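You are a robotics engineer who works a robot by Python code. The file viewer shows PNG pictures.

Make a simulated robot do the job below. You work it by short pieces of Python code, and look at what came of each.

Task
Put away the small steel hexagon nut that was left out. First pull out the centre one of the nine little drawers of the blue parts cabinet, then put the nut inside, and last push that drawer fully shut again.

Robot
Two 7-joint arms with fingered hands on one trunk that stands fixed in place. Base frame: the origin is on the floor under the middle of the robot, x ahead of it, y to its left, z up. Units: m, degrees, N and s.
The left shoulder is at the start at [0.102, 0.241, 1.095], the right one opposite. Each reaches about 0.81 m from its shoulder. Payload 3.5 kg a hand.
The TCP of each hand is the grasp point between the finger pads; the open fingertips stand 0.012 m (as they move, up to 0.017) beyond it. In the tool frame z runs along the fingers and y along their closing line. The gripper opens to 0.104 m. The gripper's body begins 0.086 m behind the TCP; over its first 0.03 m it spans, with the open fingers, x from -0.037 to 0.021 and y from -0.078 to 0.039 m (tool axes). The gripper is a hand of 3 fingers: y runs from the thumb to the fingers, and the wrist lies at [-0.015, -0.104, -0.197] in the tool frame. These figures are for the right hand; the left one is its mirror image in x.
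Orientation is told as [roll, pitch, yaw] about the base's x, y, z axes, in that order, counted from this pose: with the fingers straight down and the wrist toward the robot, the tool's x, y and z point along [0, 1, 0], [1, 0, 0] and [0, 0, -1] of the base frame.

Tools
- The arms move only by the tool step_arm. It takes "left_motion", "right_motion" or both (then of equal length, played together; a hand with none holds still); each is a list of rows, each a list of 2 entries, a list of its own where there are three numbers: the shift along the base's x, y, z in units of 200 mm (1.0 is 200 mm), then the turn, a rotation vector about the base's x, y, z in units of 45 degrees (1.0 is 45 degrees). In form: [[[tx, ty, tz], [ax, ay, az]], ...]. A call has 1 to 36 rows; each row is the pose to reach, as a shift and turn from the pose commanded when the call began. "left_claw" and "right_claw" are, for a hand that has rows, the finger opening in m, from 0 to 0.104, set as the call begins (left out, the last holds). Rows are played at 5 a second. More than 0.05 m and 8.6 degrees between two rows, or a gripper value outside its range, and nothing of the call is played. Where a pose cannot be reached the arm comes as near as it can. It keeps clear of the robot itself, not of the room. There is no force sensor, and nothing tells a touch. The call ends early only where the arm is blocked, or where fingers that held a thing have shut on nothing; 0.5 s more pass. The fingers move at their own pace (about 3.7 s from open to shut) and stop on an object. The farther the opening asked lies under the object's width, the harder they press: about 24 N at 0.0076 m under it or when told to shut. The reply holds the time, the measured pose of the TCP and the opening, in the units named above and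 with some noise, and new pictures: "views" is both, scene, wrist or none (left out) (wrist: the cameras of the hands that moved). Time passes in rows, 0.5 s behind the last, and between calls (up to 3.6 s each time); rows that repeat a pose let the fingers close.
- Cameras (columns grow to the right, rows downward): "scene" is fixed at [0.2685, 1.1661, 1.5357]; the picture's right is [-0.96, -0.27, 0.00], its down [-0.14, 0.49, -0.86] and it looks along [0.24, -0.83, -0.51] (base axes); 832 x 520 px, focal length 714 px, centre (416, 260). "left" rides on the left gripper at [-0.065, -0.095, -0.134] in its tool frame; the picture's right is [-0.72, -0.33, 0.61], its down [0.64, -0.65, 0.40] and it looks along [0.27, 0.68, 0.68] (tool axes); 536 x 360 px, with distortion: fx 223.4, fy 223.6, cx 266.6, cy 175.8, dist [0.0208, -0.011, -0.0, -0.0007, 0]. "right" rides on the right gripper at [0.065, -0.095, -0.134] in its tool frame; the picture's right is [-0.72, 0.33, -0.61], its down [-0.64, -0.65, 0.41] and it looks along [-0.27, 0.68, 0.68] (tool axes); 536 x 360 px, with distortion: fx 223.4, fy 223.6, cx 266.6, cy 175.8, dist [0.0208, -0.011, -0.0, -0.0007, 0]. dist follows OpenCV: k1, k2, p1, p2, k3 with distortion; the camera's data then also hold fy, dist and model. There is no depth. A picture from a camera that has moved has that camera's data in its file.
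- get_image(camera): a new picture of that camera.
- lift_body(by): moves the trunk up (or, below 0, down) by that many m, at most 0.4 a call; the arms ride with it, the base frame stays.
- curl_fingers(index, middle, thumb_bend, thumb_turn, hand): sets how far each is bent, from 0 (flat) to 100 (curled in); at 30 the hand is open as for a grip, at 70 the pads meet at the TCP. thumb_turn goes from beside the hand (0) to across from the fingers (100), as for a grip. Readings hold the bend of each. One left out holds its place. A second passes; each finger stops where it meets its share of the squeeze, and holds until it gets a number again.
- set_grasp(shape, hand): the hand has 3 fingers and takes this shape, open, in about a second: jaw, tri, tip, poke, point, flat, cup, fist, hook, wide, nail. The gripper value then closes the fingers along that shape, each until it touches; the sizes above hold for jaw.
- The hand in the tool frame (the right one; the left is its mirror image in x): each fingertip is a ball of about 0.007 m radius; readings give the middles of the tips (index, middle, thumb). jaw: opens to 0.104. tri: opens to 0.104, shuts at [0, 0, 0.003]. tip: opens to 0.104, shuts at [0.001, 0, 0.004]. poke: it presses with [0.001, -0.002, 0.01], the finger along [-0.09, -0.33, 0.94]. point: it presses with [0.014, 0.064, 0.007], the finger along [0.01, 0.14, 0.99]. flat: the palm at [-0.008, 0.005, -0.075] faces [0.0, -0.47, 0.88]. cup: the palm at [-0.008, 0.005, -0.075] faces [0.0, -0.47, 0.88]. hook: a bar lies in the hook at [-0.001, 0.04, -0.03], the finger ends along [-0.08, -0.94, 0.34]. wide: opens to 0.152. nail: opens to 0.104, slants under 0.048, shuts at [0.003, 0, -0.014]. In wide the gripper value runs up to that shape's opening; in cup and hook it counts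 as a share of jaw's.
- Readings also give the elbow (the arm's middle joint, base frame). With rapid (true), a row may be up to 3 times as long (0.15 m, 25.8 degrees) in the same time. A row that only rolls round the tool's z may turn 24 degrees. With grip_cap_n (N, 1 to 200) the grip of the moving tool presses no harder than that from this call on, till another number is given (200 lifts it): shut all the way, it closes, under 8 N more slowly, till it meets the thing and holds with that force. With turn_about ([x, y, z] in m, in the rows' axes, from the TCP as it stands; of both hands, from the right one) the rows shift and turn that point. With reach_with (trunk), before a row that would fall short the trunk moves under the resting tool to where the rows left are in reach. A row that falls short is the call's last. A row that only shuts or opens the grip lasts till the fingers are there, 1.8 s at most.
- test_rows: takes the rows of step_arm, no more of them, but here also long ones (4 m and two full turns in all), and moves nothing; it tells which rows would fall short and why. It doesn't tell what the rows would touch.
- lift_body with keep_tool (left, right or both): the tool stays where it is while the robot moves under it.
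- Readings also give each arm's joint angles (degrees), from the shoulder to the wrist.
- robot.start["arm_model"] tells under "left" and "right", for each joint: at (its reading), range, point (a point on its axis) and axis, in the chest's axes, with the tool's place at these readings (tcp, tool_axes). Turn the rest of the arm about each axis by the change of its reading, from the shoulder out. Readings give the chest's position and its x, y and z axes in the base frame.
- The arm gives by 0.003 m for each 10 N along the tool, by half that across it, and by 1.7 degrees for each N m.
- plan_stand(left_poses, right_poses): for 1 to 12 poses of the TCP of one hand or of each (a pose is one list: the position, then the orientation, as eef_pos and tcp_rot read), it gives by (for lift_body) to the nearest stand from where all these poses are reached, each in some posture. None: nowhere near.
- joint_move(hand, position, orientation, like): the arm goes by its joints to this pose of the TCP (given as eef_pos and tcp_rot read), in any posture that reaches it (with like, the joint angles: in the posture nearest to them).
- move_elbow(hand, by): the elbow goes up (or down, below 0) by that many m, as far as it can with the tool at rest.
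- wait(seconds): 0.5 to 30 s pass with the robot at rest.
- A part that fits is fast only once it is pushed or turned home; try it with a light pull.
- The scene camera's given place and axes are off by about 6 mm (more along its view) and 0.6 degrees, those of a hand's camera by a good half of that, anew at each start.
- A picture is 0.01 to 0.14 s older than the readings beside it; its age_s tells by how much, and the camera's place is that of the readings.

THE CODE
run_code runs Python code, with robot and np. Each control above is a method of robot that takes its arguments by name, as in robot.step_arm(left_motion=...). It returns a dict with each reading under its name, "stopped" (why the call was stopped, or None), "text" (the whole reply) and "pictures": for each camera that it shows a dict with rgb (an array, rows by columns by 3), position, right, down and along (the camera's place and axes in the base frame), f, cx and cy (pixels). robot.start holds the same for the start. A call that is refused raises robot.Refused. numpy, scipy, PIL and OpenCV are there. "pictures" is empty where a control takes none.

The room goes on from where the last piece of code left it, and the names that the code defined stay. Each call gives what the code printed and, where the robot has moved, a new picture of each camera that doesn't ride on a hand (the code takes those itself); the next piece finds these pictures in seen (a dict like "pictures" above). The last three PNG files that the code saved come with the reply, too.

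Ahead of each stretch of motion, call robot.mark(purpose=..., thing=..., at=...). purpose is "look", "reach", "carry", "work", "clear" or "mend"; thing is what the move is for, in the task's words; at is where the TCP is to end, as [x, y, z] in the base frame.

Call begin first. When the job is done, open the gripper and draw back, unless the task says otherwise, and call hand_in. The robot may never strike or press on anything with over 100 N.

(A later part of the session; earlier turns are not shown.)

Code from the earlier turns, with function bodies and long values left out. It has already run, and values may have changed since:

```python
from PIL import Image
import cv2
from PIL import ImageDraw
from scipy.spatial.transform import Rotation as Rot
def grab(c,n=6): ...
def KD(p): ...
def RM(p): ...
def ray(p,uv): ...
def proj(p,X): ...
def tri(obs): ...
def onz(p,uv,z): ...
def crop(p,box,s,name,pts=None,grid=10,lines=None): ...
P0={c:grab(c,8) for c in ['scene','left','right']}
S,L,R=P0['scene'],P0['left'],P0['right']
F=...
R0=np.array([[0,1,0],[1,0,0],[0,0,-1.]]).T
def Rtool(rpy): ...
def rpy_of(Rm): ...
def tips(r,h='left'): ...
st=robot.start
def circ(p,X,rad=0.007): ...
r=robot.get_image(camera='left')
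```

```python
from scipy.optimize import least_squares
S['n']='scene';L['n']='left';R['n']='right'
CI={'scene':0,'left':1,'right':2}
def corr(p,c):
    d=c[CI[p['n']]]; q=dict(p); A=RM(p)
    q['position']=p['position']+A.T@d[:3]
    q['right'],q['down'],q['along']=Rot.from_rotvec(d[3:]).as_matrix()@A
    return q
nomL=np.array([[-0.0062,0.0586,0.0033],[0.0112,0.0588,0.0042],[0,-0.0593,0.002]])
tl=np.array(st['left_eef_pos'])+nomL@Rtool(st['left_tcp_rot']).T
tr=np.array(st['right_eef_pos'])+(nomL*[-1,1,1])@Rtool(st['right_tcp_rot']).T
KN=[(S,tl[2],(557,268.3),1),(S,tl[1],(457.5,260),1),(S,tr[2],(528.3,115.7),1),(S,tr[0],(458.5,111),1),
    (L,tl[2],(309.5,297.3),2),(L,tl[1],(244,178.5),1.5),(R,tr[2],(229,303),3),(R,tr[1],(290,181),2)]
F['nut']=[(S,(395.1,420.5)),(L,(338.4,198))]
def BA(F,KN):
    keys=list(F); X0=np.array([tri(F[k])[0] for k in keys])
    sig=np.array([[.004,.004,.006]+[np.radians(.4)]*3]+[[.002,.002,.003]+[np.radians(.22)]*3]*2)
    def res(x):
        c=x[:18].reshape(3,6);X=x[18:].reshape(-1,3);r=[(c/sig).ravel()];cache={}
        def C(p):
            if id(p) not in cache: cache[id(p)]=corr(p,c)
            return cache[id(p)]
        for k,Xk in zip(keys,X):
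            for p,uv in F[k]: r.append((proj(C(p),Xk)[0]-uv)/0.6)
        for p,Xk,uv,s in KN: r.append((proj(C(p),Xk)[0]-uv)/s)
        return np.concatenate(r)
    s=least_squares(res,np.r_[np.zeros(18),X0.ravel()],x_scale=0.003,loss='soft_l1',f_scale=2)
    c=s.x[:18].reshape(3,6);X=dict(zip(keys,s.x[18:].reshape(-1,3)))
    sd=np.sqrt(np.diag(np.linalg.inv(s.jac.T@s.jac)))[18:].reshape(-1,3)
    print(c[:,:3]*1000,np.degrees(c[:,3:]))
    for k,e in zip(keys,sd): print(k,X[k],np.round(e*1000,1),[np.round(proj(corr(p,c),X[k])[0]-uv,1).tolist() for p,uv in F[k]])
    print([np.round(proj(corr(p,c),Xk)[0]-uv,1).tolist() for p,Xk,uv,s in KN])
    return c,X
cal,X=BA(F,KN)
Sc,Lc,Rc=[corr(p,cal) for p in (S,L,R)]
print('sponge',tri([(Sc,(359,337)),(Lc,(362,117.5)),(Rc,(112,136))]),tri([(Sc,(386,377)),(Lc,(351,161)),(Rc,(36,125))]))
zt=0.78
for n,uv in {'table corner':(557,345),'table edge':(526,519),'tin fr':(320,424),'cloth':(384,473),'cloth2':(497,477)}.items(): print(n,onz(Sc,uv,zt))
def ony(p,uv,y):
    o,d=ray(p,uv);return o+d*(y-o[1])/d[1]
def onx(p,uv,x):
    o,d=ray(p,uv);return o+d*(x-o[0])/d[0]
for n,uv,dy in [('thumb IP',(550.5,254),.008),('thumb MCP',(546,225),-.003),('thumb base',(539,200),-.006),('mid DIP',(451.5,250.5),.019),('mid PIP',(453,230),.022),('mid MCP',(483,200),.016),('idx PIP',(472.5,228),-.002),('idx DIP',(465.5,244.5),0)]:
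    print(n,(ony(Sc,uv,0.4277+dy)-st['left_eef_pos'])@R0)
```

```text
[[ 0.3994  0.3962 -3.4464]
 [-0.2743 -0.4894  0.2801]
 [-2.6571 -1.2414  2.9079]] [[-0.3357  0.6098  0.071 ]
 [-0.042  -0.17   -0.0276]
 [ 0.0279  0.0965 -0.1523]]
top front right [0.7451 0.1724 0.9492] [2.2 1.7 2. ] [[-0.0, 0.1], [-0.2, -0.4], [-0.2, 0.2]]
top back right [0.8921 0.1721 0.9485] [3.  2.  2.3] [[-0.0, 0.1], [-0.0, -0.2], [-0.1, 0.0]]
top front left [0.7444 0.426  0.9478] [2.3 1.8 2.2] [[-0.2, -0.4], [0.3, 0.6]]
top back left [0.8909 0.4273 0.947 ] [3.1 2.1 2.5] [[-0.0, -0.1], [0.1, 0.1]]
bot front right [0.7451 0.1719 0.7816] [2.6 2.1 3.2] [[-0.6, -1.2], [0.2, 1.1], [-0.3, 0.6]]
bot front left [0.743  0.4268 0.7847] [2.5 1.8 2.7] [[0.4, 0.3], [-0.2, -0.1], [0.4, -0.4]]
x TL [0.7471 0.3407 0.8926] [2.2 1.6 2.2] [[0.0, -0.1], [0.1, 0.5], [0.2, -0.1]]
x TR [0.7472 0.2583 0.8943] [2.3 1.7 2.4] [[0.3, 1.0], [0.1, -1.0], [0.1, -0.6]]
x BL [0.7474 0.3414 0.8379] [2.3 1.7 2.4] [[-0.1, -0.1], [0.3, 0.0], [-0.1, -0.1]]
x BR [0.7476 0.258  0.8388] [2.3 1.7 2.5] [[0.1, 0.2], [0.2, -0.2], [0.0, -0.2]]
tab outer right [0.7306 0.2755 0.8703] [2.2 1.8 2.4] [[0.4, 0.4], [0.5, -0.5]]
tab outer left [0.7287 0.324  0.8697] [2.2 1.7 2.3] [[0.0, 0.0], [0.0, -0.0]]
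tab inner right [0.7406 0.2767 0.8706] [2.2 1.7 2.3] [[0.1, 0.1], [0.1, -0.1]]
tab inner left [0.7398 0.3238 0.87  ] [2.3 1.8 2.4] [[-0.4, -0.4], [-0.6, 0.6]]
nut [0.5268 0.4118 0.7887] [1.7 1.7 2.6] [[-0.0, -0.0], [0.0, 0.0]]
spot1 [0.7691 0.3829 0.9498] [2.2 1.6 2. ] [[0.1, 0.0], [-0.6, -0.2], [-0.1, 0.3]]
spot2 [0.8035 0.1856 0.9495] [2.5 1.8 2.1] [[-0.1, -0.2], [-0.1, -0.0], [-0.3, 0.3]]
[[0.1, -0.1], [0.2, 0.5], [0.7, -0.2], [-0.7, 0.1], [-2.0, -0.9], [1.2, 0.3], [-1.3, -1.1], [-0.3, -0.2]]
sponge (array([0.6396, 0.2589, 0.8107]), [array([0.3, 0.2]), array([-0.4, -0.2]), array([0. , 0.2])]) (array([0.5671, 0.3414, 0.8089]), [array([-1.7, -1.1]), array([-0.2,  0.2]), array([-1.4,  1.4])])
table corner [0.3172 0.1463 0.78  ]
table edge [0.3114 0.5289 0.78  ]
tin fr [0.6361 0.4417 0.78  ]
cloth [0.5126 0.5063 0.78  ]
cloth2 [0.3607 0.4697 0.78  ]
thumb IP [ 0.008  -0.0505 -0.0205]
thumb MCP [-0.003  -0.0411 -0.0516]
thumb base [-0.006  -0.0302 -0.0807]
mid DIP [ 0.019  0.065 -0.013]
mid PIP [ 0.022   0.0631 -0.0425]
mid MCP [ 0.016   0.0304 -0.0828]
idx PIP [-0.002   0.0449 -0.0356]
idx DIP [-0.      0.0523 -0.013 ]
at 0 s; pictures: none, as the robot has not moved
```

```python
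from scipy.spatial.transform import Slerp
from scipy.interpolate import CubicSpline, PchipInterpolator
def RB(a,yaw=90):
    # tool z tilted a deg below horizontal toward +x ; closing line yaw
    return Rot.from_euler('y',-(90-a),degrees=True).as_matrix()@Rot.from_euler('z',yaw,degrees=True).as_matrix()@R0
cmd={'p':np.array(st['left_eef_pos']),'R':R0.copy()}
def rows_of(poses):
    return [[((p-cmd['p'])/0.2).tolist(),(np.degrees(Rot.from_matrix(Rm@cmd['R'].T).as_rotvec())/45).tolist()] for p,Rm in poses]
def bez(ctrl,s):
    c=[np.array(x,float) for x in ctrl]
    while len(c)>1: c=[(1-s)*a+s*b for a,b in zip(c,c[1:])]
    return c[0]
def path(ctrl,R1,n,p0=None,Rs=None,rr=(0,1)):
    p0=cmd['p'] if p0 is None else p0; Rs=cmd['R'] if Rs is None else Rs
    sl=Slerp([0,1],Rot.from_matrix([Rs,R1]));out=[]
    for i in range(1,n+1):
        t=i/n;s=0.25*t+0.75*(3*t*t-2*t**3)
        out.append((bez([p0]+list(ctrl),s),sl(np.clip((s-rr[0])/(rr[1]-rr[0]),0,1)).as_matrix()))
    return out
def show(r):
    for k in ['stopped','clock','left_eef_pos','left_tcp_rot','left_grip_width','left_bend','left_fingertips','left_joint angles','left_elbow','chest position']: print(k,r.get(k))
    print('tips',tips(r))
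def go(poses,**kw):
    global last
    r=robot.step_arm(left_motion=rows_of(poses),**kw); last=r
    cmd['p'],cmd['R']=poses[-1][0].copy(),poses[-1][1].copy()
    show(r);print('cmd',cmd['p'],rpy_of(cmd['R']))
    if r['stopped']: print(r['text'])
    return r
AM=st['arm_model']['left']
def fk(q,ch=st):
    Rm=np.eye(3);t=np.zeros(3);pts=[]
    for i in range(7):
        pt=np.array(AM['point'][i]);ax=np.array(AM['axis'][i]);ax/=np.linalg.norm(ax)
        pts.append(Rm@pt+t)
        Ri=Rot.from_rotvec(ax*np.radians(q[i]-AM['at'][i])).as_matrix()
        t=Rm@(pt-Ri@pt)+t;Rm=Rm@Ri
    C=np.array(ch['chest axes']).T;c0=np.array(ch['chest position'])
    return C@(Rm@np.array(AM['tcp'])+t)+c0,C@Rm@np.array(AM['tool_axes']).T,np.array(pts)@C.T+c0
print(fk(AM['at']))
tab=np.array([0.7325,0.300,0.8685])
for a in (30,40,50):
    Rg=RB(a)
    ps=[(tab-Rg[:,2]*0.06,Rg),(tab,Rg),(tab-[0.09,0,0],Rg),(np.array([0.527,0.412,0.85]),RB(90,78)),(np.array([0.527,0.412,0.78]),RB(90,78)),(np.array([0.68,0.30,0.93]),RB(90,78)),(np.array([0.68,0.30,0.86]),RB(90,78))]
    print(a,robot.test_rows(left_motion=rows_of(ps))['text'])
```

```text
(array([0.3724, 0.4265, 1.1013]), array([[ 0.0008,  1.0001,  0.    ],
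       [ 1.    , -0.0008,  0.0003],
       [ 0.0003, -0.    , -1.0001]]), array([[0.1018, 0.1722, 1.0947],
       [0.1018, 0.2392, 1.0947],
       [0.1004, 0.3292, 1.0856],
       [0.1146, 0.5418, 1.087 ],
       [0.1697, 0.5272, 1.1612],
       [0.268 , 0.4417, 1.2985],
       [0.3011, 0.4417, 1.2547]]))
30 every row is in reach
left fingertips at the last pose, as now bent (base frame): [[0.697, 0.356, 0.857], [0.681, 0.36, 0.856], [0.667, 0.243, 0.858]]
40 every row is in reach
left fingertips at the last pose, as now bent (base frame): [[0.697, 0.356, 0.857], [0.681, 0.36, 0.856], [0.667, 0.243, 0.858]]
50 left hand would fall short: row 2, 3, 6, 7 (row 2: joint 1, 2 at its end (1 is at the shoulder); short by 0.051 m and 0.0 degrees; another posture of the arm reaches the last pose; with reach_with the robot looks for a place from which the rows are in reach)
left fingertips at the last pose, as now bent (base frame): [[0.697, 0.356, 0.857], [0.681, 0.36, 0.856], [0.667, 0.243, 0.858]]
at 0 s; pictures: scene
```

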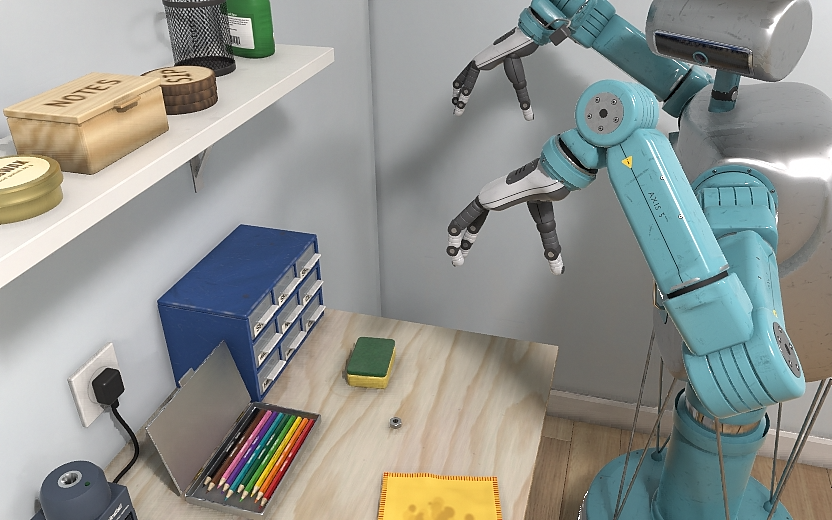

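```python
RNG=np.array(AM['range'])
def ik(p,Rm,q0,w=0.002,ch=st):
    def res(q):
        a,b,_=fk(q,ch)
        return np.r_[(a-p)*100,Rot.from_matrix(b@Rm.T).as_rotvec()*30,(q-q0)*w]
    s=least_squares(res,np.clip(q0,RNG[:,0]+.1,RNG[:,1]-.1),bounds=(RNG[:,0],RNG[:,1]))
    return s.x,np.linalg.norm(s.fun[:6])
def sim(ps,q,ch=st,every=3):
    q=np.array(q,float)
    for i,(p,Rm) in enumerate(ps):
        q,e=ik(p,Rm,q,ch=ch);pts=fk(q,ch)[2]
        if i%every==0 or i==len(ps)-1: print(i,p.round(3),q.round(0),round(e,2),'elb',pts[3].round(2),'wr',pts[5].round(2))
    return q
Rg=RB(35)
pre=tab+np.array([-0.055,0,0.02])
ps=path([[0.42,0.40,0.93],pre-[0.10,0,-0.02],pre],Rg,20)
q=sim(ps,AM['at'])
ps2=path([tab],Rg,3,pre,Rg)+path([tab-[0.09,0,0]],Rg,3,tab,Rg)
ps2+=path([[0.527,0.412,0.9],[0.527,0.412,0.78]],RB(90,78),5,*ps2[-1])
ps2+=path([[0.527,0.412,0.95],[0.68,0.3,0.98],[0.69,0.3,0.86]],RB(90,60),5,*ps2[-1])
q=sim(ps2,q,every=1)
print(robot.test_rows(left_motion=rows_of(ps+ps2))['text'])
```

```text
0 [0.376 0.426 1.092] [   4.   82.   61.  124.   93. -105.   29.] 0.0 elb [0.11 0.54 1.08] wr [0.27 0.44 1.29]
3 [0.396 0.414 1.043] [  1.  74.  57. 133.  82. -99.  40.] 0.0 elb [0.1  0.54 1.03] wr [0.27 0.43 1.23]
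6 [0.44  0.388 0.984] [ -4.  69.  43. 141.  60. -87.  63.] 0.0 elb [0.1  0.53 1.01] wr [0.29 0.39 1.15]
9 [0.505 0.353 0.938] [ 23.  67.  -3. 140.  30. -87.  94.] 0.0 elb [0.15 0.52 0.98] wr [0.34 0.33 1.08]
12 [0.577 0.322 0.911] [ 38.  44. -23. 129.   3. -96. 105.] 0.0 elb [0.22 0.44 0.9 ] wr [0.4  0.27 1.03]
15 [0.637 0.305 0.897] [ 45.  30. -30. 113. -13. -96. 117.] 0.0 elb [0.26 0.38 0.88] wr [0.46 0.22 1.01]
18 [0.672 0.3   0.89 ] [ 49.  23. -31. 101. -21. -94. 126.] 0.0 elb [0.29 0.34 0.88] wr [0.5  0.2  0.99]
19 [0.678 0.3   0.889] [ 50.  22. -31.  99. -22. -94. 128.] 0.0 elb [0.29 0.34 0.88] wr [0.51 0.2  0.99]
0 [0.693 0.3   0.883] [ 51.  20. -32.  94. -22. -91. 129.] 0.0 elb [0.3  0.33 0.88] wr [0.52 0.2  0.98]
1 [0.717 0.3   0.874] [ 54.  18. -32.  86. -22. -87. 130.] 0.0 elb [0.31 0.32 0.89] wr [0.55 0.2  0.97]
2 [0.732 0.3   0.868] [ 56.  17. -33.  81. -23. -84. 131.] 0.0 elb [0.32 0.31 0.9 ] wr [0.56 0.2  0.97]
3 [0.708 0.3   0.868] [ 52.  19. -32.  89. -23. -88. 131.] 0.0 elb [0.3  0.32 0.88] wr [0.54 0.2  0.97]
4 [0.668 0.3   0.868] [ 46.  22. -32. 100. -23. -93. 130.] 0.0 elb [0.28 0.34 0.87] wr [0.5  0.2  0.97]
5 [0.643 0.3   0.868] [ 43.  24. -31. 106. -24. -96. 130.] 0.0 elb [0.26 0.35 0.86] wr [0.47 0.2  0.97]
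6 [0.615 0.327 0.874] [  42.   29.  -28.  113.  -16. -102.  122.] 0.0 elb [0.25 0.37 0.87] wr [0.46 0.23 0.99]
7 [0.574 0.367 0.871] [  40.   36.  -21.  118.   -4. -110.  111.] 0.0 elb [0.24 0.41 0.88] wr [0.44 0.27 1.02]
8 [0.542 0.397 0.847] [  40.   41.  -19.  116.    6. -115.  102.] 0.0 elb [0.23 0.43 0.9 ] wr [0.45 0.3  1.02]
9 [0.529 0.41  0.808] [  45.   46.  -29.  108.   16. -115.  100.] 0.0 elb [0.24 0.45 0.92] wr [0.47 0.31 1.  ]
10 [0.527 0.412 0.78 ] [  47.   44.  -32.  101.   16. -115.   96.] 0.0 elb [0.25 0.44 0.92] wr [0.49 0.31 0.98]
11 [0.534 0.407 0.838] [  66.   54.  -51.  104.   35. -115.  105.] 0.0 elb [0.27 0.47 0.99] wr [0.49 0.31 1.04]
12 [0.574 0.378 0.91 ] [  89.   50.  -68.   97.   45. -115.  104.] 0.0 elb [0.31 0.45 1.05] wr [0.53 0.28 1.11]
13 [0.637 0.334 0.932] [  95.   37.  -70.   80.   43. -111.   96.] 0.0 elb [0.36 0.4  1.07] wr [0.58 0.24 1.13]
14 [0.68  0.305 0.899] [  94.   29.  -73.   67.   40. -102.   91.] 0.0 elb [0.38 0.36 1.06] wr [0.62 0.22 1.1 ]
15 [0.69 0.3  0.86] [ 91.  27. -74.  63.  39. -96.  91.] 0.0 elb [0.38 0.35 1.04] wr [0.62 0.22 1.06]
every row is in reach
left fingertips at the last pose, as now bent (base frame): [[0.723, 0.347, 0.857], [0.709, 0.357, 0.856], [0.66, 0.249, 0.858]]
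at 0 s; pictures: scene
```

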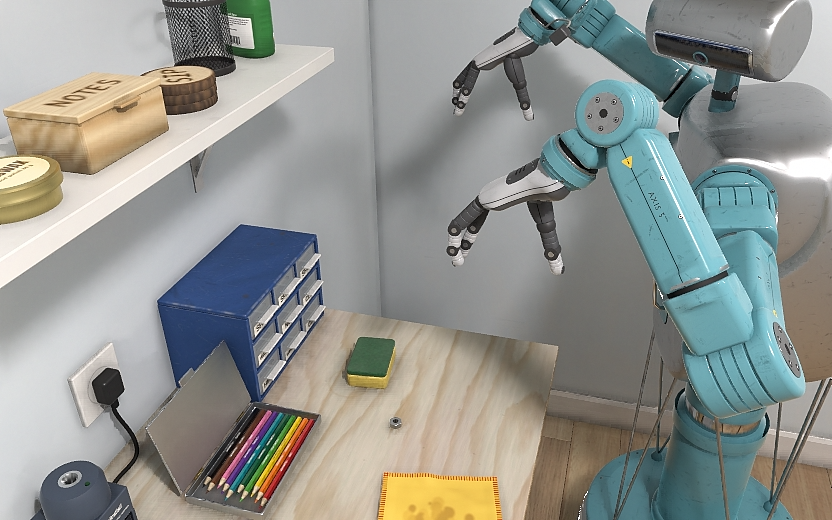

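```python
Rg=RB(35)
pre=tab+np.array([-0.045,0,0.012])
ps=path([[0.46,0.38,0.98],pre+[-0.08,0,0.025],pre],Rg,18)
t=robot.test_rows(left_motion=rows_of(ps+[(tab,Rg),(tab-[0.1,0,0],Rg)]))['text'];print(t)
if t.startswith('every'):
    robot.mark(purpose='reach',thing='centre drawer of the blue parts cabinet',at=pre.tolist())
    show(robot.set_grasp(shape='tip',hand='left'))
    r1=go(ps,left_claw=0.066)
    S1=grab('scene');L1=grab('left');R1=grab('right');S1['n']='scene';L1['n']='left';R1['n']='right'
    crop(L1,(0,0,536,360),2,'a.png',grid=0,lines=[circ(corr(L1,cal),x) for x in tips(r1)])
    crop(R1,(0,0,536,360),2,'b.png',grid=0)
    crop(S1,(240,215,440,375),6,'c.png',lines=[circ(Sc,x) for x in tips(r1)])
```

```text
every row is in reach
left fingertips at the last pose, as now bent (base frame): [[0.638, 0.358, 0.871], [0.629, 0.359, 0.857], [0.633, 0.241, 0.867]]
stopped None
clock 0.9
left_eef_pos [0.3731, 0.4277, 1.1015]
left_tcp_rot [0.1, 0.1, -0.1]
left_grip_width 0.0986
left_bend [31.0, 90.0, 30.0, 97.0]
left_fingertips [[-0.0011, 0.0588, 0.0032], [0.009, -0.0023, -0.042], [-0.0005, -0.059, 0.002]]
left_joint angles [4.6, 84.1, 61.5, 122.0, 94.9, -105.5, 27.9]
left_elbow [0.1145, 0.5439, 1.0892]
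chest position [0.0823, -0.0013, 1.0993]
tips [[0.4319 0.4265 1.0982]
 [0.3709 0.4366 1.1435]
 [0.3141 0.4273 1.0996]]
stopped None
clock 5.6
left_eef_pos [0.6857, 0.3012, 0.8803]
left_tcp_rot [-54.8, -0.4, 89.8]
left_grip_width 0.0668
left_bend [44.0, 93.0, 44.0, 100.0]
left_fingertips [[-0.0005, 0.04, 0.004], [0.009, -0.0042, -0.0466], [-0.0012, -0.0412, 0.0028]]
left_joint angles [50.7, 21.7, -33.1, 95.9, -21.5, -92.5, 129.8]
left_elbow [0.2984, 0.3388, 0.8829]
chest position [0.0824, -0.0013, 1.0991]
tips [[0.6894 0.3412 0.8787]
 [0.6424 0.297  0.8998]
 [0.6885 0.26   0.8794]]
cmd [0.6875 0.3    0.8805] [-55.  -0.  90.]
at 6 s; pictures: scene, a.png, b.png, c.png
```

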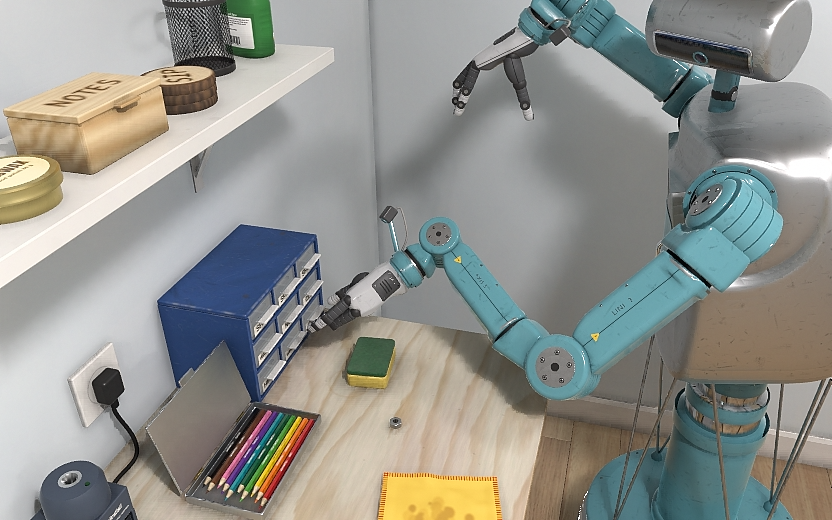

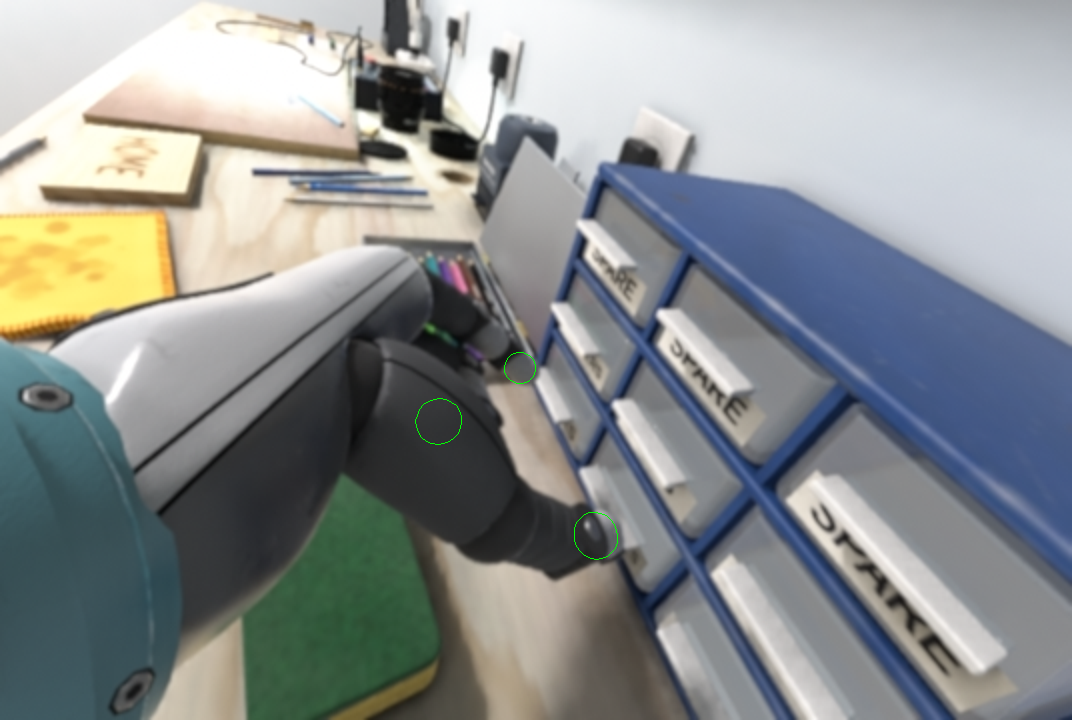

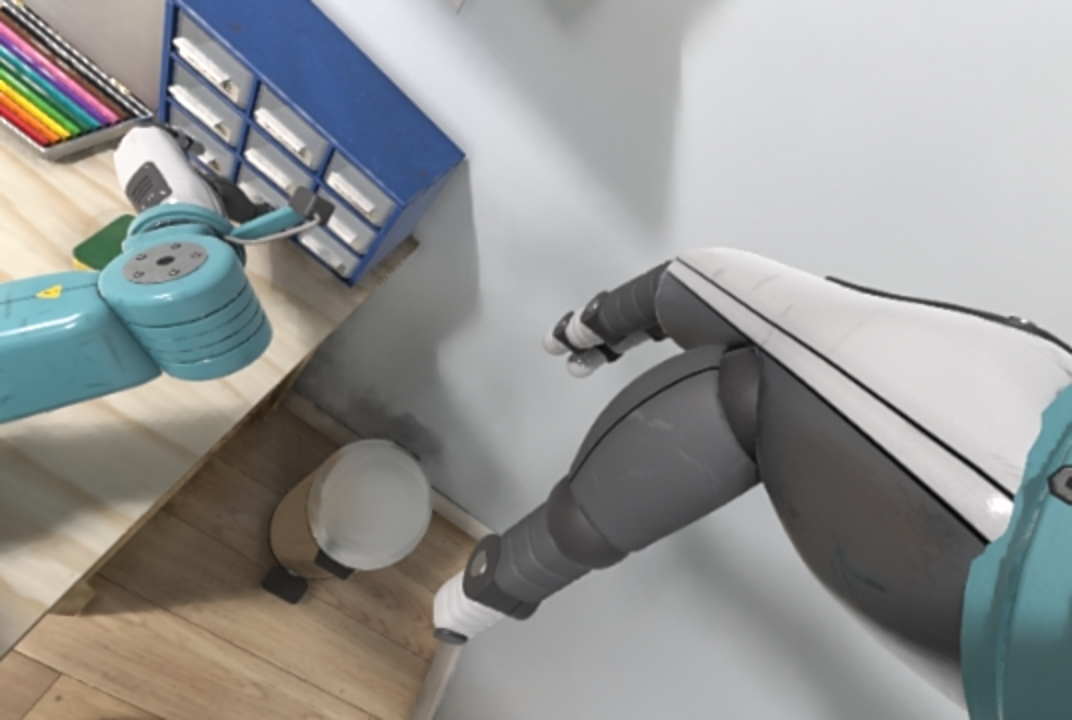

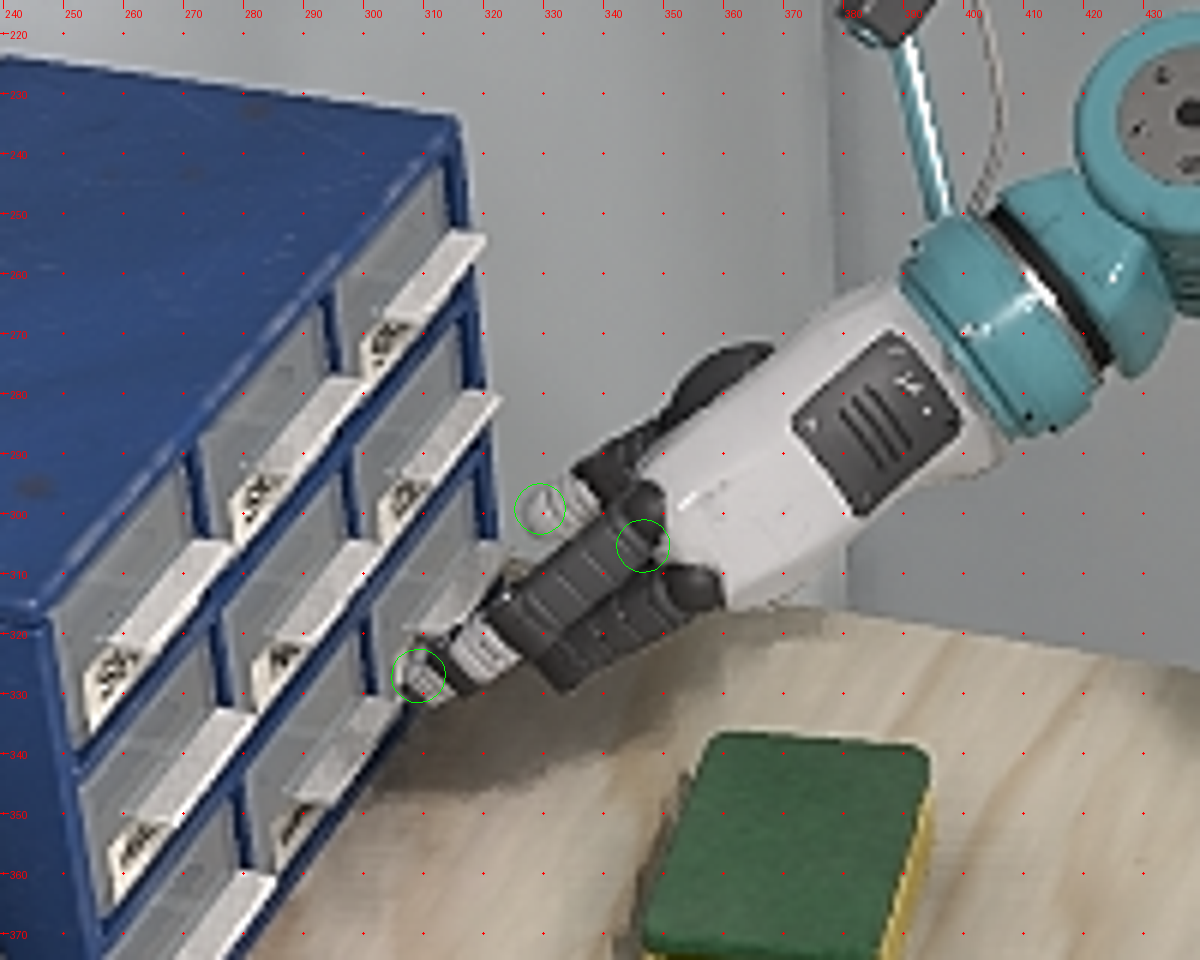

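```python
L1c=corr(L1,cal)
crop(L1,(270,155,400,295),8,'a.png',pts=proj(L1c,np.array(list(X.values()))))
crop(L1,(280,60,440,210),7,'b.png',pts=proj(L1c,np.array(list(X.values()))))
crop(L1,(380,220,530,360),8,'c.png')
```

```text
at 6 s; pictures: a.png, b.png, c.png
```

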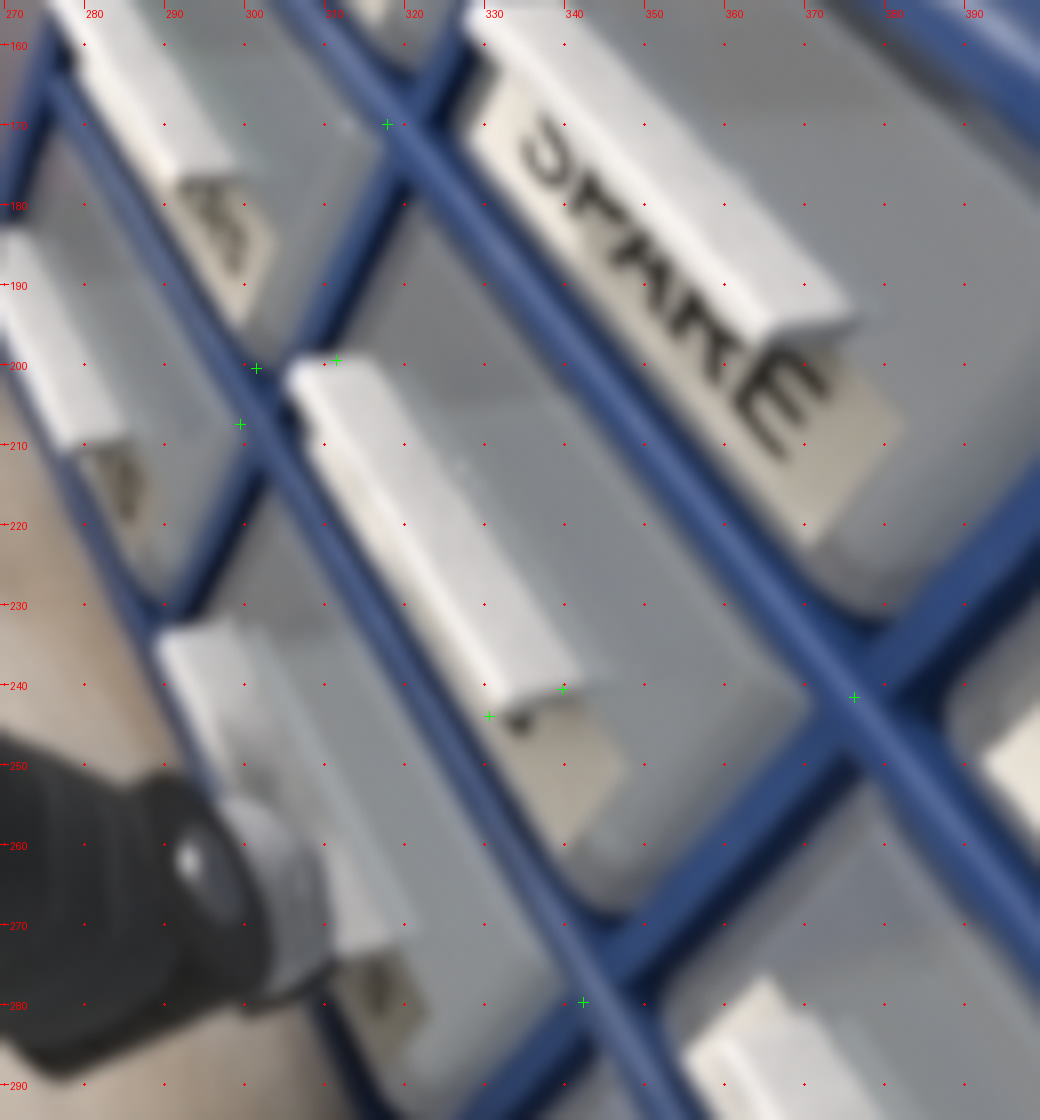

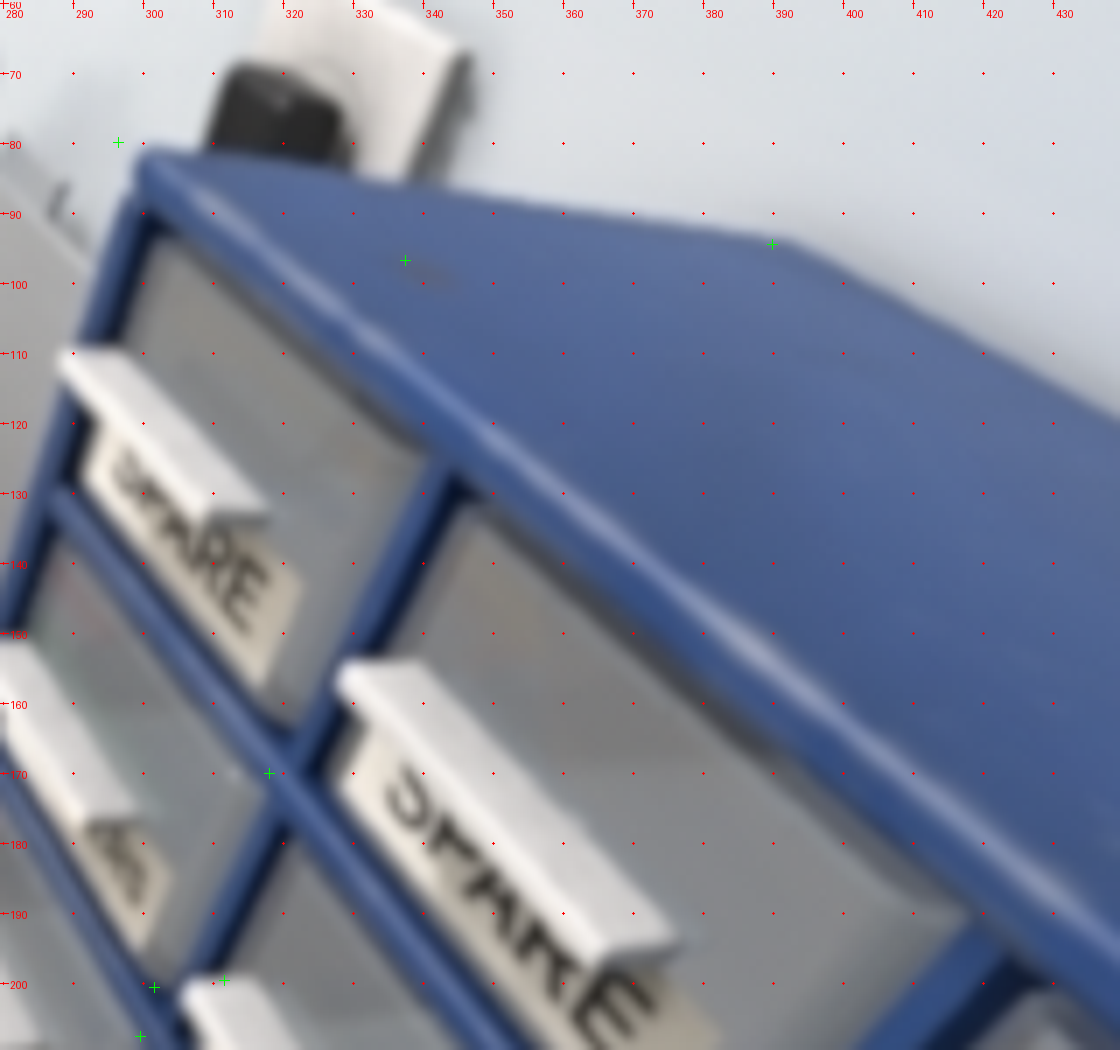

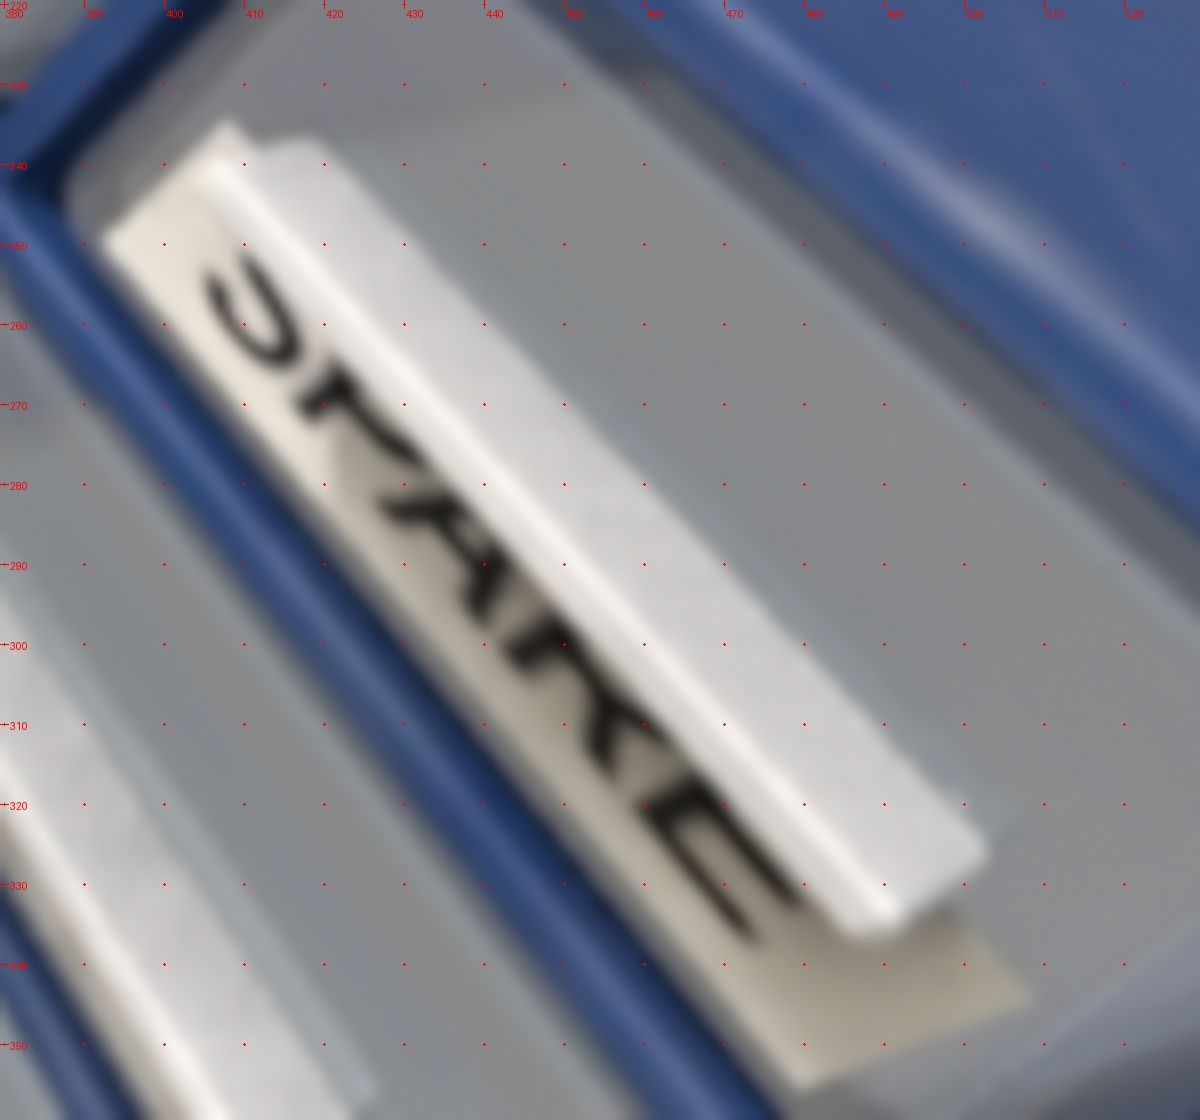

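```python
TO=[]
def add(p,col,row,**k):
    for n,uv in k.items(): TO.append((p,col,row,n,np.array(uv)))
add(L1,0,0,OL=(306.5,199.6),IL=(316,199),OR=(333,242.3),IR=(342.5,239.7))
add(L1,0,1,OL=(328.5,154.5),IL=(339.3,154),OR=(365.8,195.2),IR=(376.5,193.2))
add(L1,1,1,OL=(288.5,109.3),IL=(296.7,109.5),OR=(309,132.2),IR=(318,132.2))
add(L1,-1,1,OL=(407,239),IL=(418.5,236.7),OR=(491,335),IR=(503.3,326.3))
add(L1,1,0,OR=(291.8,176.3),IR=(299.5,175.7))
add(L1,0,-1,OL=(289.8,233.7),IL=(298,232),IR=(319,272.5))
add(L1,1,-1,OR=(278,210),IR=(285.3,209))
add(S,0,0,IL=(285.7,320.3),OL=(291,321),IR=(297.7,304.3),OR=(302.7,305))
add(S,-1,1,OR=(320.5,253.5),IR=(315,253));add(S,-1,0,OR=(323,280.5),IR=(317.7,279.8));add(S,-1,-1,OR=(325.3,306),IR=(320,305.5))
add(S,1,1,IR=(272,304.3),OR=(277.7,305));add(S,1,0,IR=(275.8,332.5),OR=(281.7,333.3));add(S,0,-1,IR=(300.5,330.5),OR=(305.5,331.3));add(S,1,-1,IL=(266.5,378),OL=(272.5,379))
add(R,0,0,OL=(122,74.8),IL=(126.5,73.5),OR=(143,92.5),IR=(146,90.7));add(R,1,1,OL=(86.5,19),IL=(91.5,18.3));add(R,-1,-1,IR=(170.3,130.5),OR=(167.7,133))
F2={k:list(v) for k,v in F.items() if not k.startswith('tab')}
for k,uv in {'x TL':(320.5,171),'x TR':(376,241),'x BL':(302.3,207.5),'x BR':(344,278),'top front left':(300,80.5),'top back left':(392.5,94),'spot1':(339,98.5)}.items(): F2[k].append((L1,uv))
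t1=tips(r1)
KN2=KN+[(S,t1[2],(329.3,299.3),.8),(S,t1[0],(309.3,326.7),.8)]
def tabpt(m,col,row,n):
    xf,yc,zt_,yaw,dy,dz,w,d=m
    v=np.array([-d*(n[0]=='O'),col*dy+(w/2 if n[1]=='L' else -w/2),row*dz])
    return np.array([xf,yc,zt_])+Rot.from_euler('z',yaw).apply(v)
def BA2(F,KN,TO):
    keys=list(F); X0=np.array([tri(F[k])[0] for k in keys])
    sig=np.array([[.004,.004,.006]+[np.radians(.4)]*3]+[[.002,.002,.003]+[np.radians(.22)]*3]*2)
    def res(x):
        c=x[:18].reshape(3,6);m=x[18:26];X=x[26:].reshape(-1,3);r=[(c/sig).ravel()];cache={}
        def C(p):
            if id(p) not in cache: cache[id(p)]=corr(p,c)
            return cache[id(p)]
        for k,Xk in zip(keys,X):
            for p,uv in F[k]: r.append((proj(C(p),Xk)[0]-uv)/0.7)
        for p,Xk,uv,s in KN: r.append((proj(C(p),Xk)[0]-uv)/s)
        for p,col,row,n,uv in TO: r.append((proj(C(p),tabpt(m,col,row,n))[0]-uv)/0.6)
        return np.concatenate(r)
    s=least_squares(res,np.r_[np.zeros(18),[.741,.3,.87,0,.083,.055,.046,.011],X0.ravel()],x_scale=0.003,loss='soft_l1',f_scale=2)
    c=s.x[:18].reshape(3,6);m=s.x[18:26];X=dict(zip(keys,s.x[26:].reshape(-1,3)))
    sd=np.sqrt(np.diag(np.linalg.inv(s.jac.T@s.jac)))
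    print(c[:,:3]*1000,np.degrees(c[:,3:]));print('m',m,sd[18:26])
    for k in keys: print(k,X[k],[np.round(proj(corr(p,c),X[k])[0]-uv,1).tolist() for p,uv in F[k]])
    print([np.round(proj(corr(p,c),Xk)[0]-uv,1).tolist() for p,Xk,uv,s in KN])
    print('tab rms',np.sqrt(np.mean(s.fun[-2*len(TO):]**2))*.6)
    return c,m,X
cal,m,X=BA2(F2,KN2,TO)
Sc=corr(S,cal);L1c=corr(L1,cal)
def tablines(p,th=0.003,pull=0):
    Ls=[]
    for col in(-1,0,1):
        for row in(-1,0,1):
            q=np.array([tabpt(m,col,row,n) for n in('IL','OL','OR','IR','IL')])-[pull*(col==0 and row==0),0,0]
            Ls+= [proj(p,q),proj(p,q[1:4]-[0,0,th])]
    return Ls
crop(L1,(270,140,520,350),5,'a.png',lines=tablines(L1c),grid=0)
crop(L1,(230,150,330,300),8,'b.png',lines=[circ(L1c,x) for x in t1])
print(L1['position'],np.array(r1['left_eef_pos'])+Rtool(r1['left_tcp_rot'])@[-0.065,-0.095,-0.134])
```

```text
[[ 2.2102  0.1393 -6.7089]
 [-1.8389 -1.1878 -2.5338]
 [-2.4844 -1.2168  2.8424]] [[-0.3221  0.7599 -0.1056]
 [ 0.032  -0.0992 -0.2166]
 [ 0.0164  0.0061 -0.2008]]
m [ 0.7421  0.3001  0.8705 -0.0012  0.0821  0.0539  0.047   0.0103] [0.0008 0.0006 0.0009 0.0029 0.0003 0.0003 0.0003 0.0002]
top front right [0.747  0.1718 0.9492] [[0.1, 0.2], [-0.3, -0.3], [0.0, 0.1]]
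top back right [0.8949 0.1713 0.9486] [[0.1, 0.3], [-0.1, -0.2], [0.1, -0.1]]
top front left [0.747  0.4263 0.9486] [[-0.5, -0.7], [0.5, 0.4], [-0.3, 0.1]]
top back left [0.894  0.4275 0.9484] [[-0.2, -0.4], [0.1, -0.2], [-0.4, 0.2]]
bot front right [0.7477 0.1713 0.7803] [[-0.4, -0.8], [0.1, 1.0], [-0.1, 0.5]]
bot front left [0.7456 0.4274 0.7841] [[0.5, 0.5], [-0.0, -0.4], [0.5, -0.7]]
x TL [0.7492 0.3407 0.892 ] [[0.2, 0.2], [0.4, 0.5], [0.3, -0.1], [0.2, -0.2]]
x TR [0.7483 0.259  0.893 ] [[0.8, 2.0], [0.2, -0.3], [-0.5, -0.6], [0.6, -0.1]]
x BL [0.7496 0.3416 0.8374] [[0.1, 0.2], [0.5, -0.1], [-0.1, -0.3], [0.1, -0.1]]
x BR [0.749  0.2584 0.8383] [[0.6, 0.6], [0.2, -0.0], [-0.3, -0.4], [0.5, -0.0]]
nut [0.528  0.4133 0.7886] [[0.2, 0.1], [-0.2, -0.3]]
spot1 [0.771  0.3831 0.9495] [[0.3, 0.5], [-0.2, 0.1], [-0.1, 0.2], [0.4, -0.2]]
spot2 [0.8058 0.1849 0.9495] [[-0.0, -0.1], [-0.2, 0.0], [-0.1, 0.2]]
[[0.0, -0.5], [0.5, 0.4], [0.7, -0.2], [-0.4, 0.4], [0.3, -2.8], [3.4, 0.8], [-1.8, -1.0], [-0.8, -0.2], [1.4, 0.2], [1.2, 0.6]]
tab rms 0.3365956685826969
[0.6139 0.2049 1.0074] [0.6133 0.2055 1.01  ]
at 6 s; pictures: a.png, b.png
```

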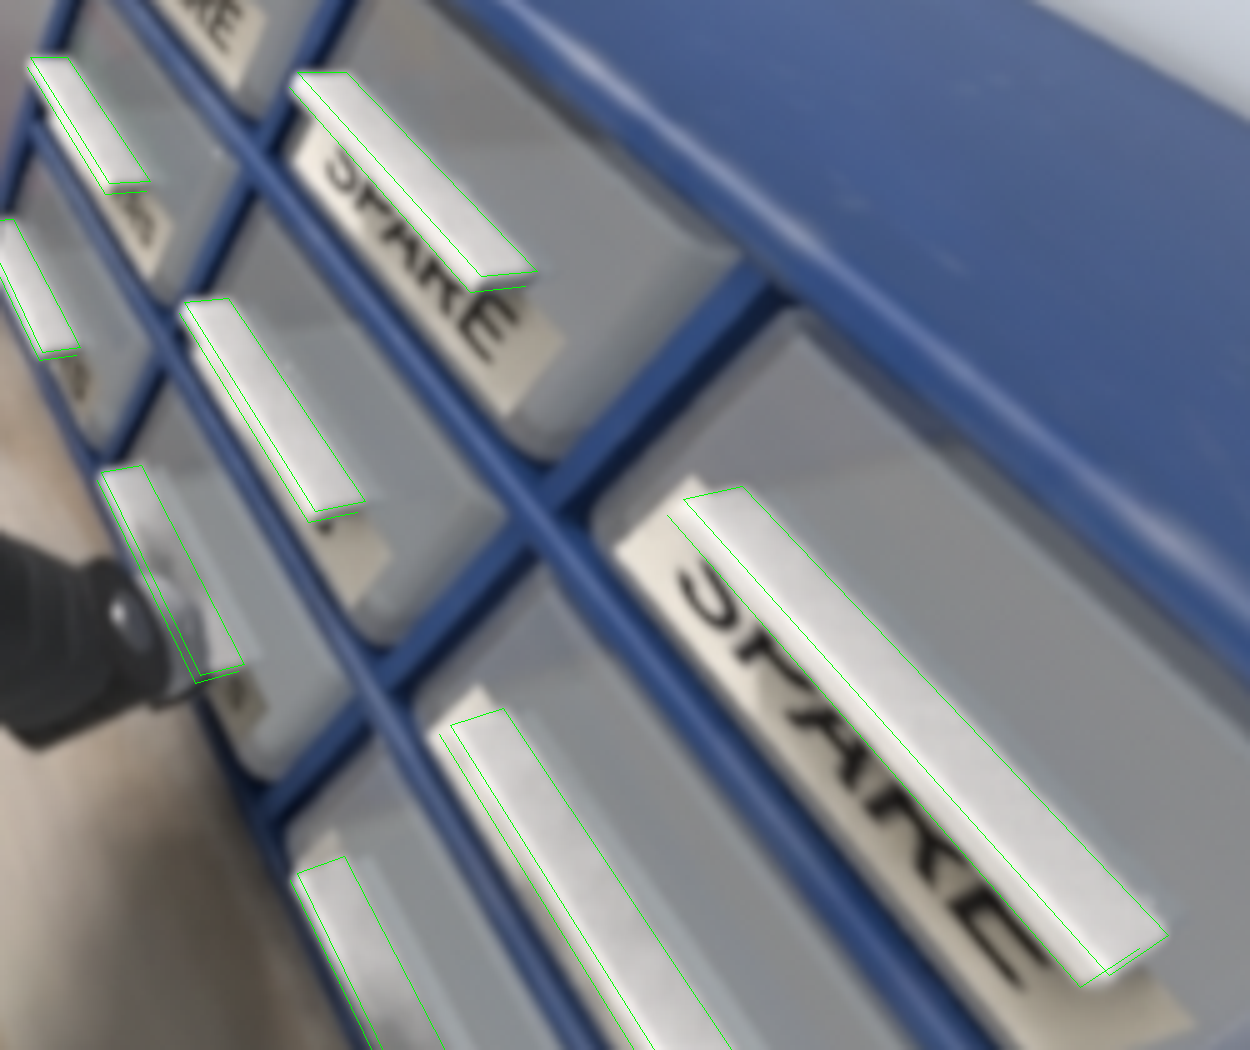

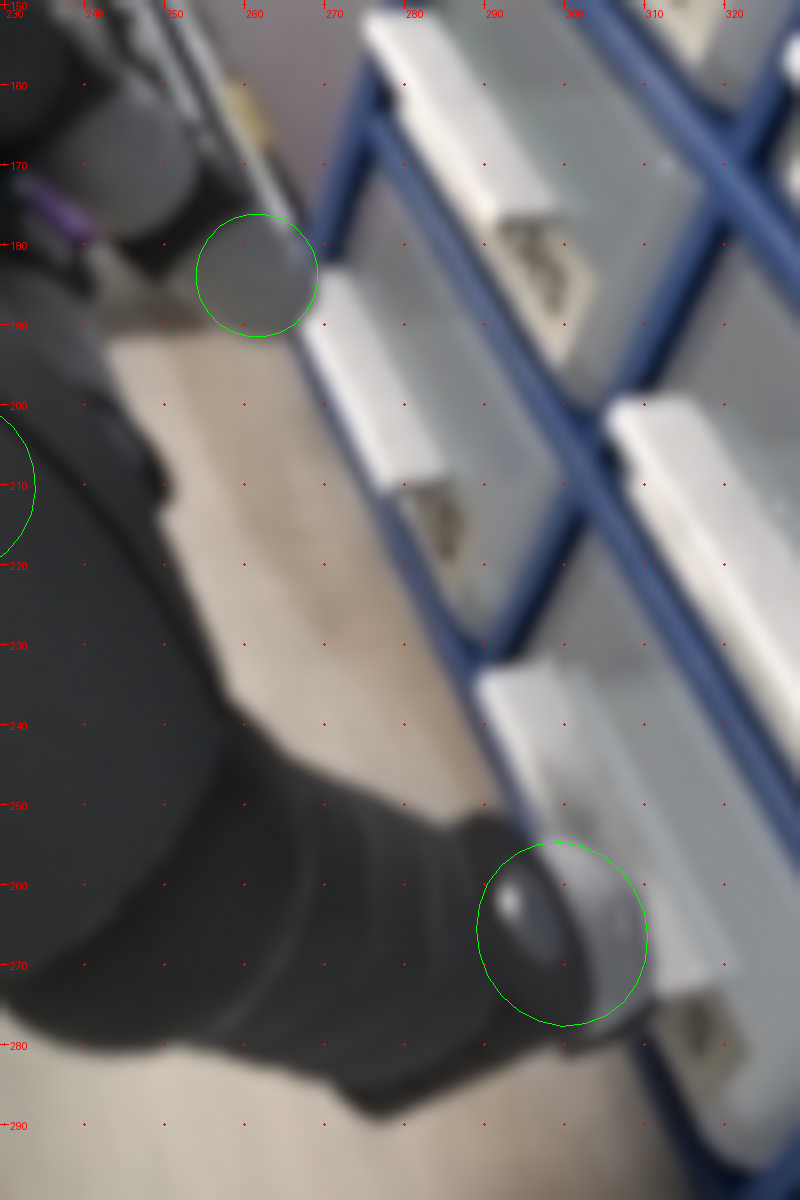

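```python
Rs0=Rtool(st['left_tcp_rot'])
camR=Rs0.T@RM(L).T; camp=Rs0.T@(L['position']-st['left_eef_pos'])
def tcp_from_cam(p):
    Rm=RM(p).T@camR.T; return p['position']-Rm@camp,Rm
pp,RR=tcp_from_cam(L1);print(pp,rpy_of(RR),cmd['p'])
g=np.array([0.7308,0.3003,0.8700])
robot.mark(purpose='reach',thing='centre drawer of the blue parts cabinet',at=g.tolist())
r2=go(path([g+[-0.015,0,0],g],Rg,6))
def snap():
    o=[]
    for c in('scene','left','right'):
        p=grab(c);p['n']=c;o.append(p)
    return o
S2,L2,R2=snap();L2c=corr(L2,cal)
pp,RR=tcp_from_cam(L2);print(pp,rpy_of(RR))
crop(L2,(220,150,360,290),8,'a.png',lines=tablines(L2c)+[circ(L2c,x) for x in tips(r2)[[0,2]]])
crop(L2,(220,150,360,290),8,'b.png',grid=0)
crop(S2,(265,275,345,345),14,'c.png',lines=[circ(Sc,x) for x in tips(r2)[[0,2]]])
```

```text
[0.6862 0.3019 0.8789] [-54.8978  -0.2565  89.7567] [0.6875 0.3    0.8805]
stopped None
clock 7.1
left_eef_pos [0.7309, 0.3004, 0.8687]
left_tcp_rot [-55.0, 0.2, 89.9]
left_grip_width 0.0668
left_bend [44.0, 93.0, 44.0, 100.0]
left_fingertips [[-0.0005, 0.04, 0.004], [0.009, -0.0042, -0.0466], [-0.0012, -0.0412, 0.0028]]
left_joint angles [56.0, 17.6, -32.9, 81.7, -21.9, -84.6, 131.2]
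left_elbow [0.3175, 0.3177, 0.8979]
chest position [0.0824, -0.0013, 1.0991]
tips [[0.7345 0.3404 0.8667]
 [0.6876 0.2963 0.8881]
 [0.7338 0.2592 0.8682]]
cmd [0.7308 0.3003 0.87  ] [-55.   0.  90.]
[0.7303 0.3021 0.8697] [-54.8317   0.1336  89.6393]
at 7 s; pictures: scene, a.png, b.png, c.png
```

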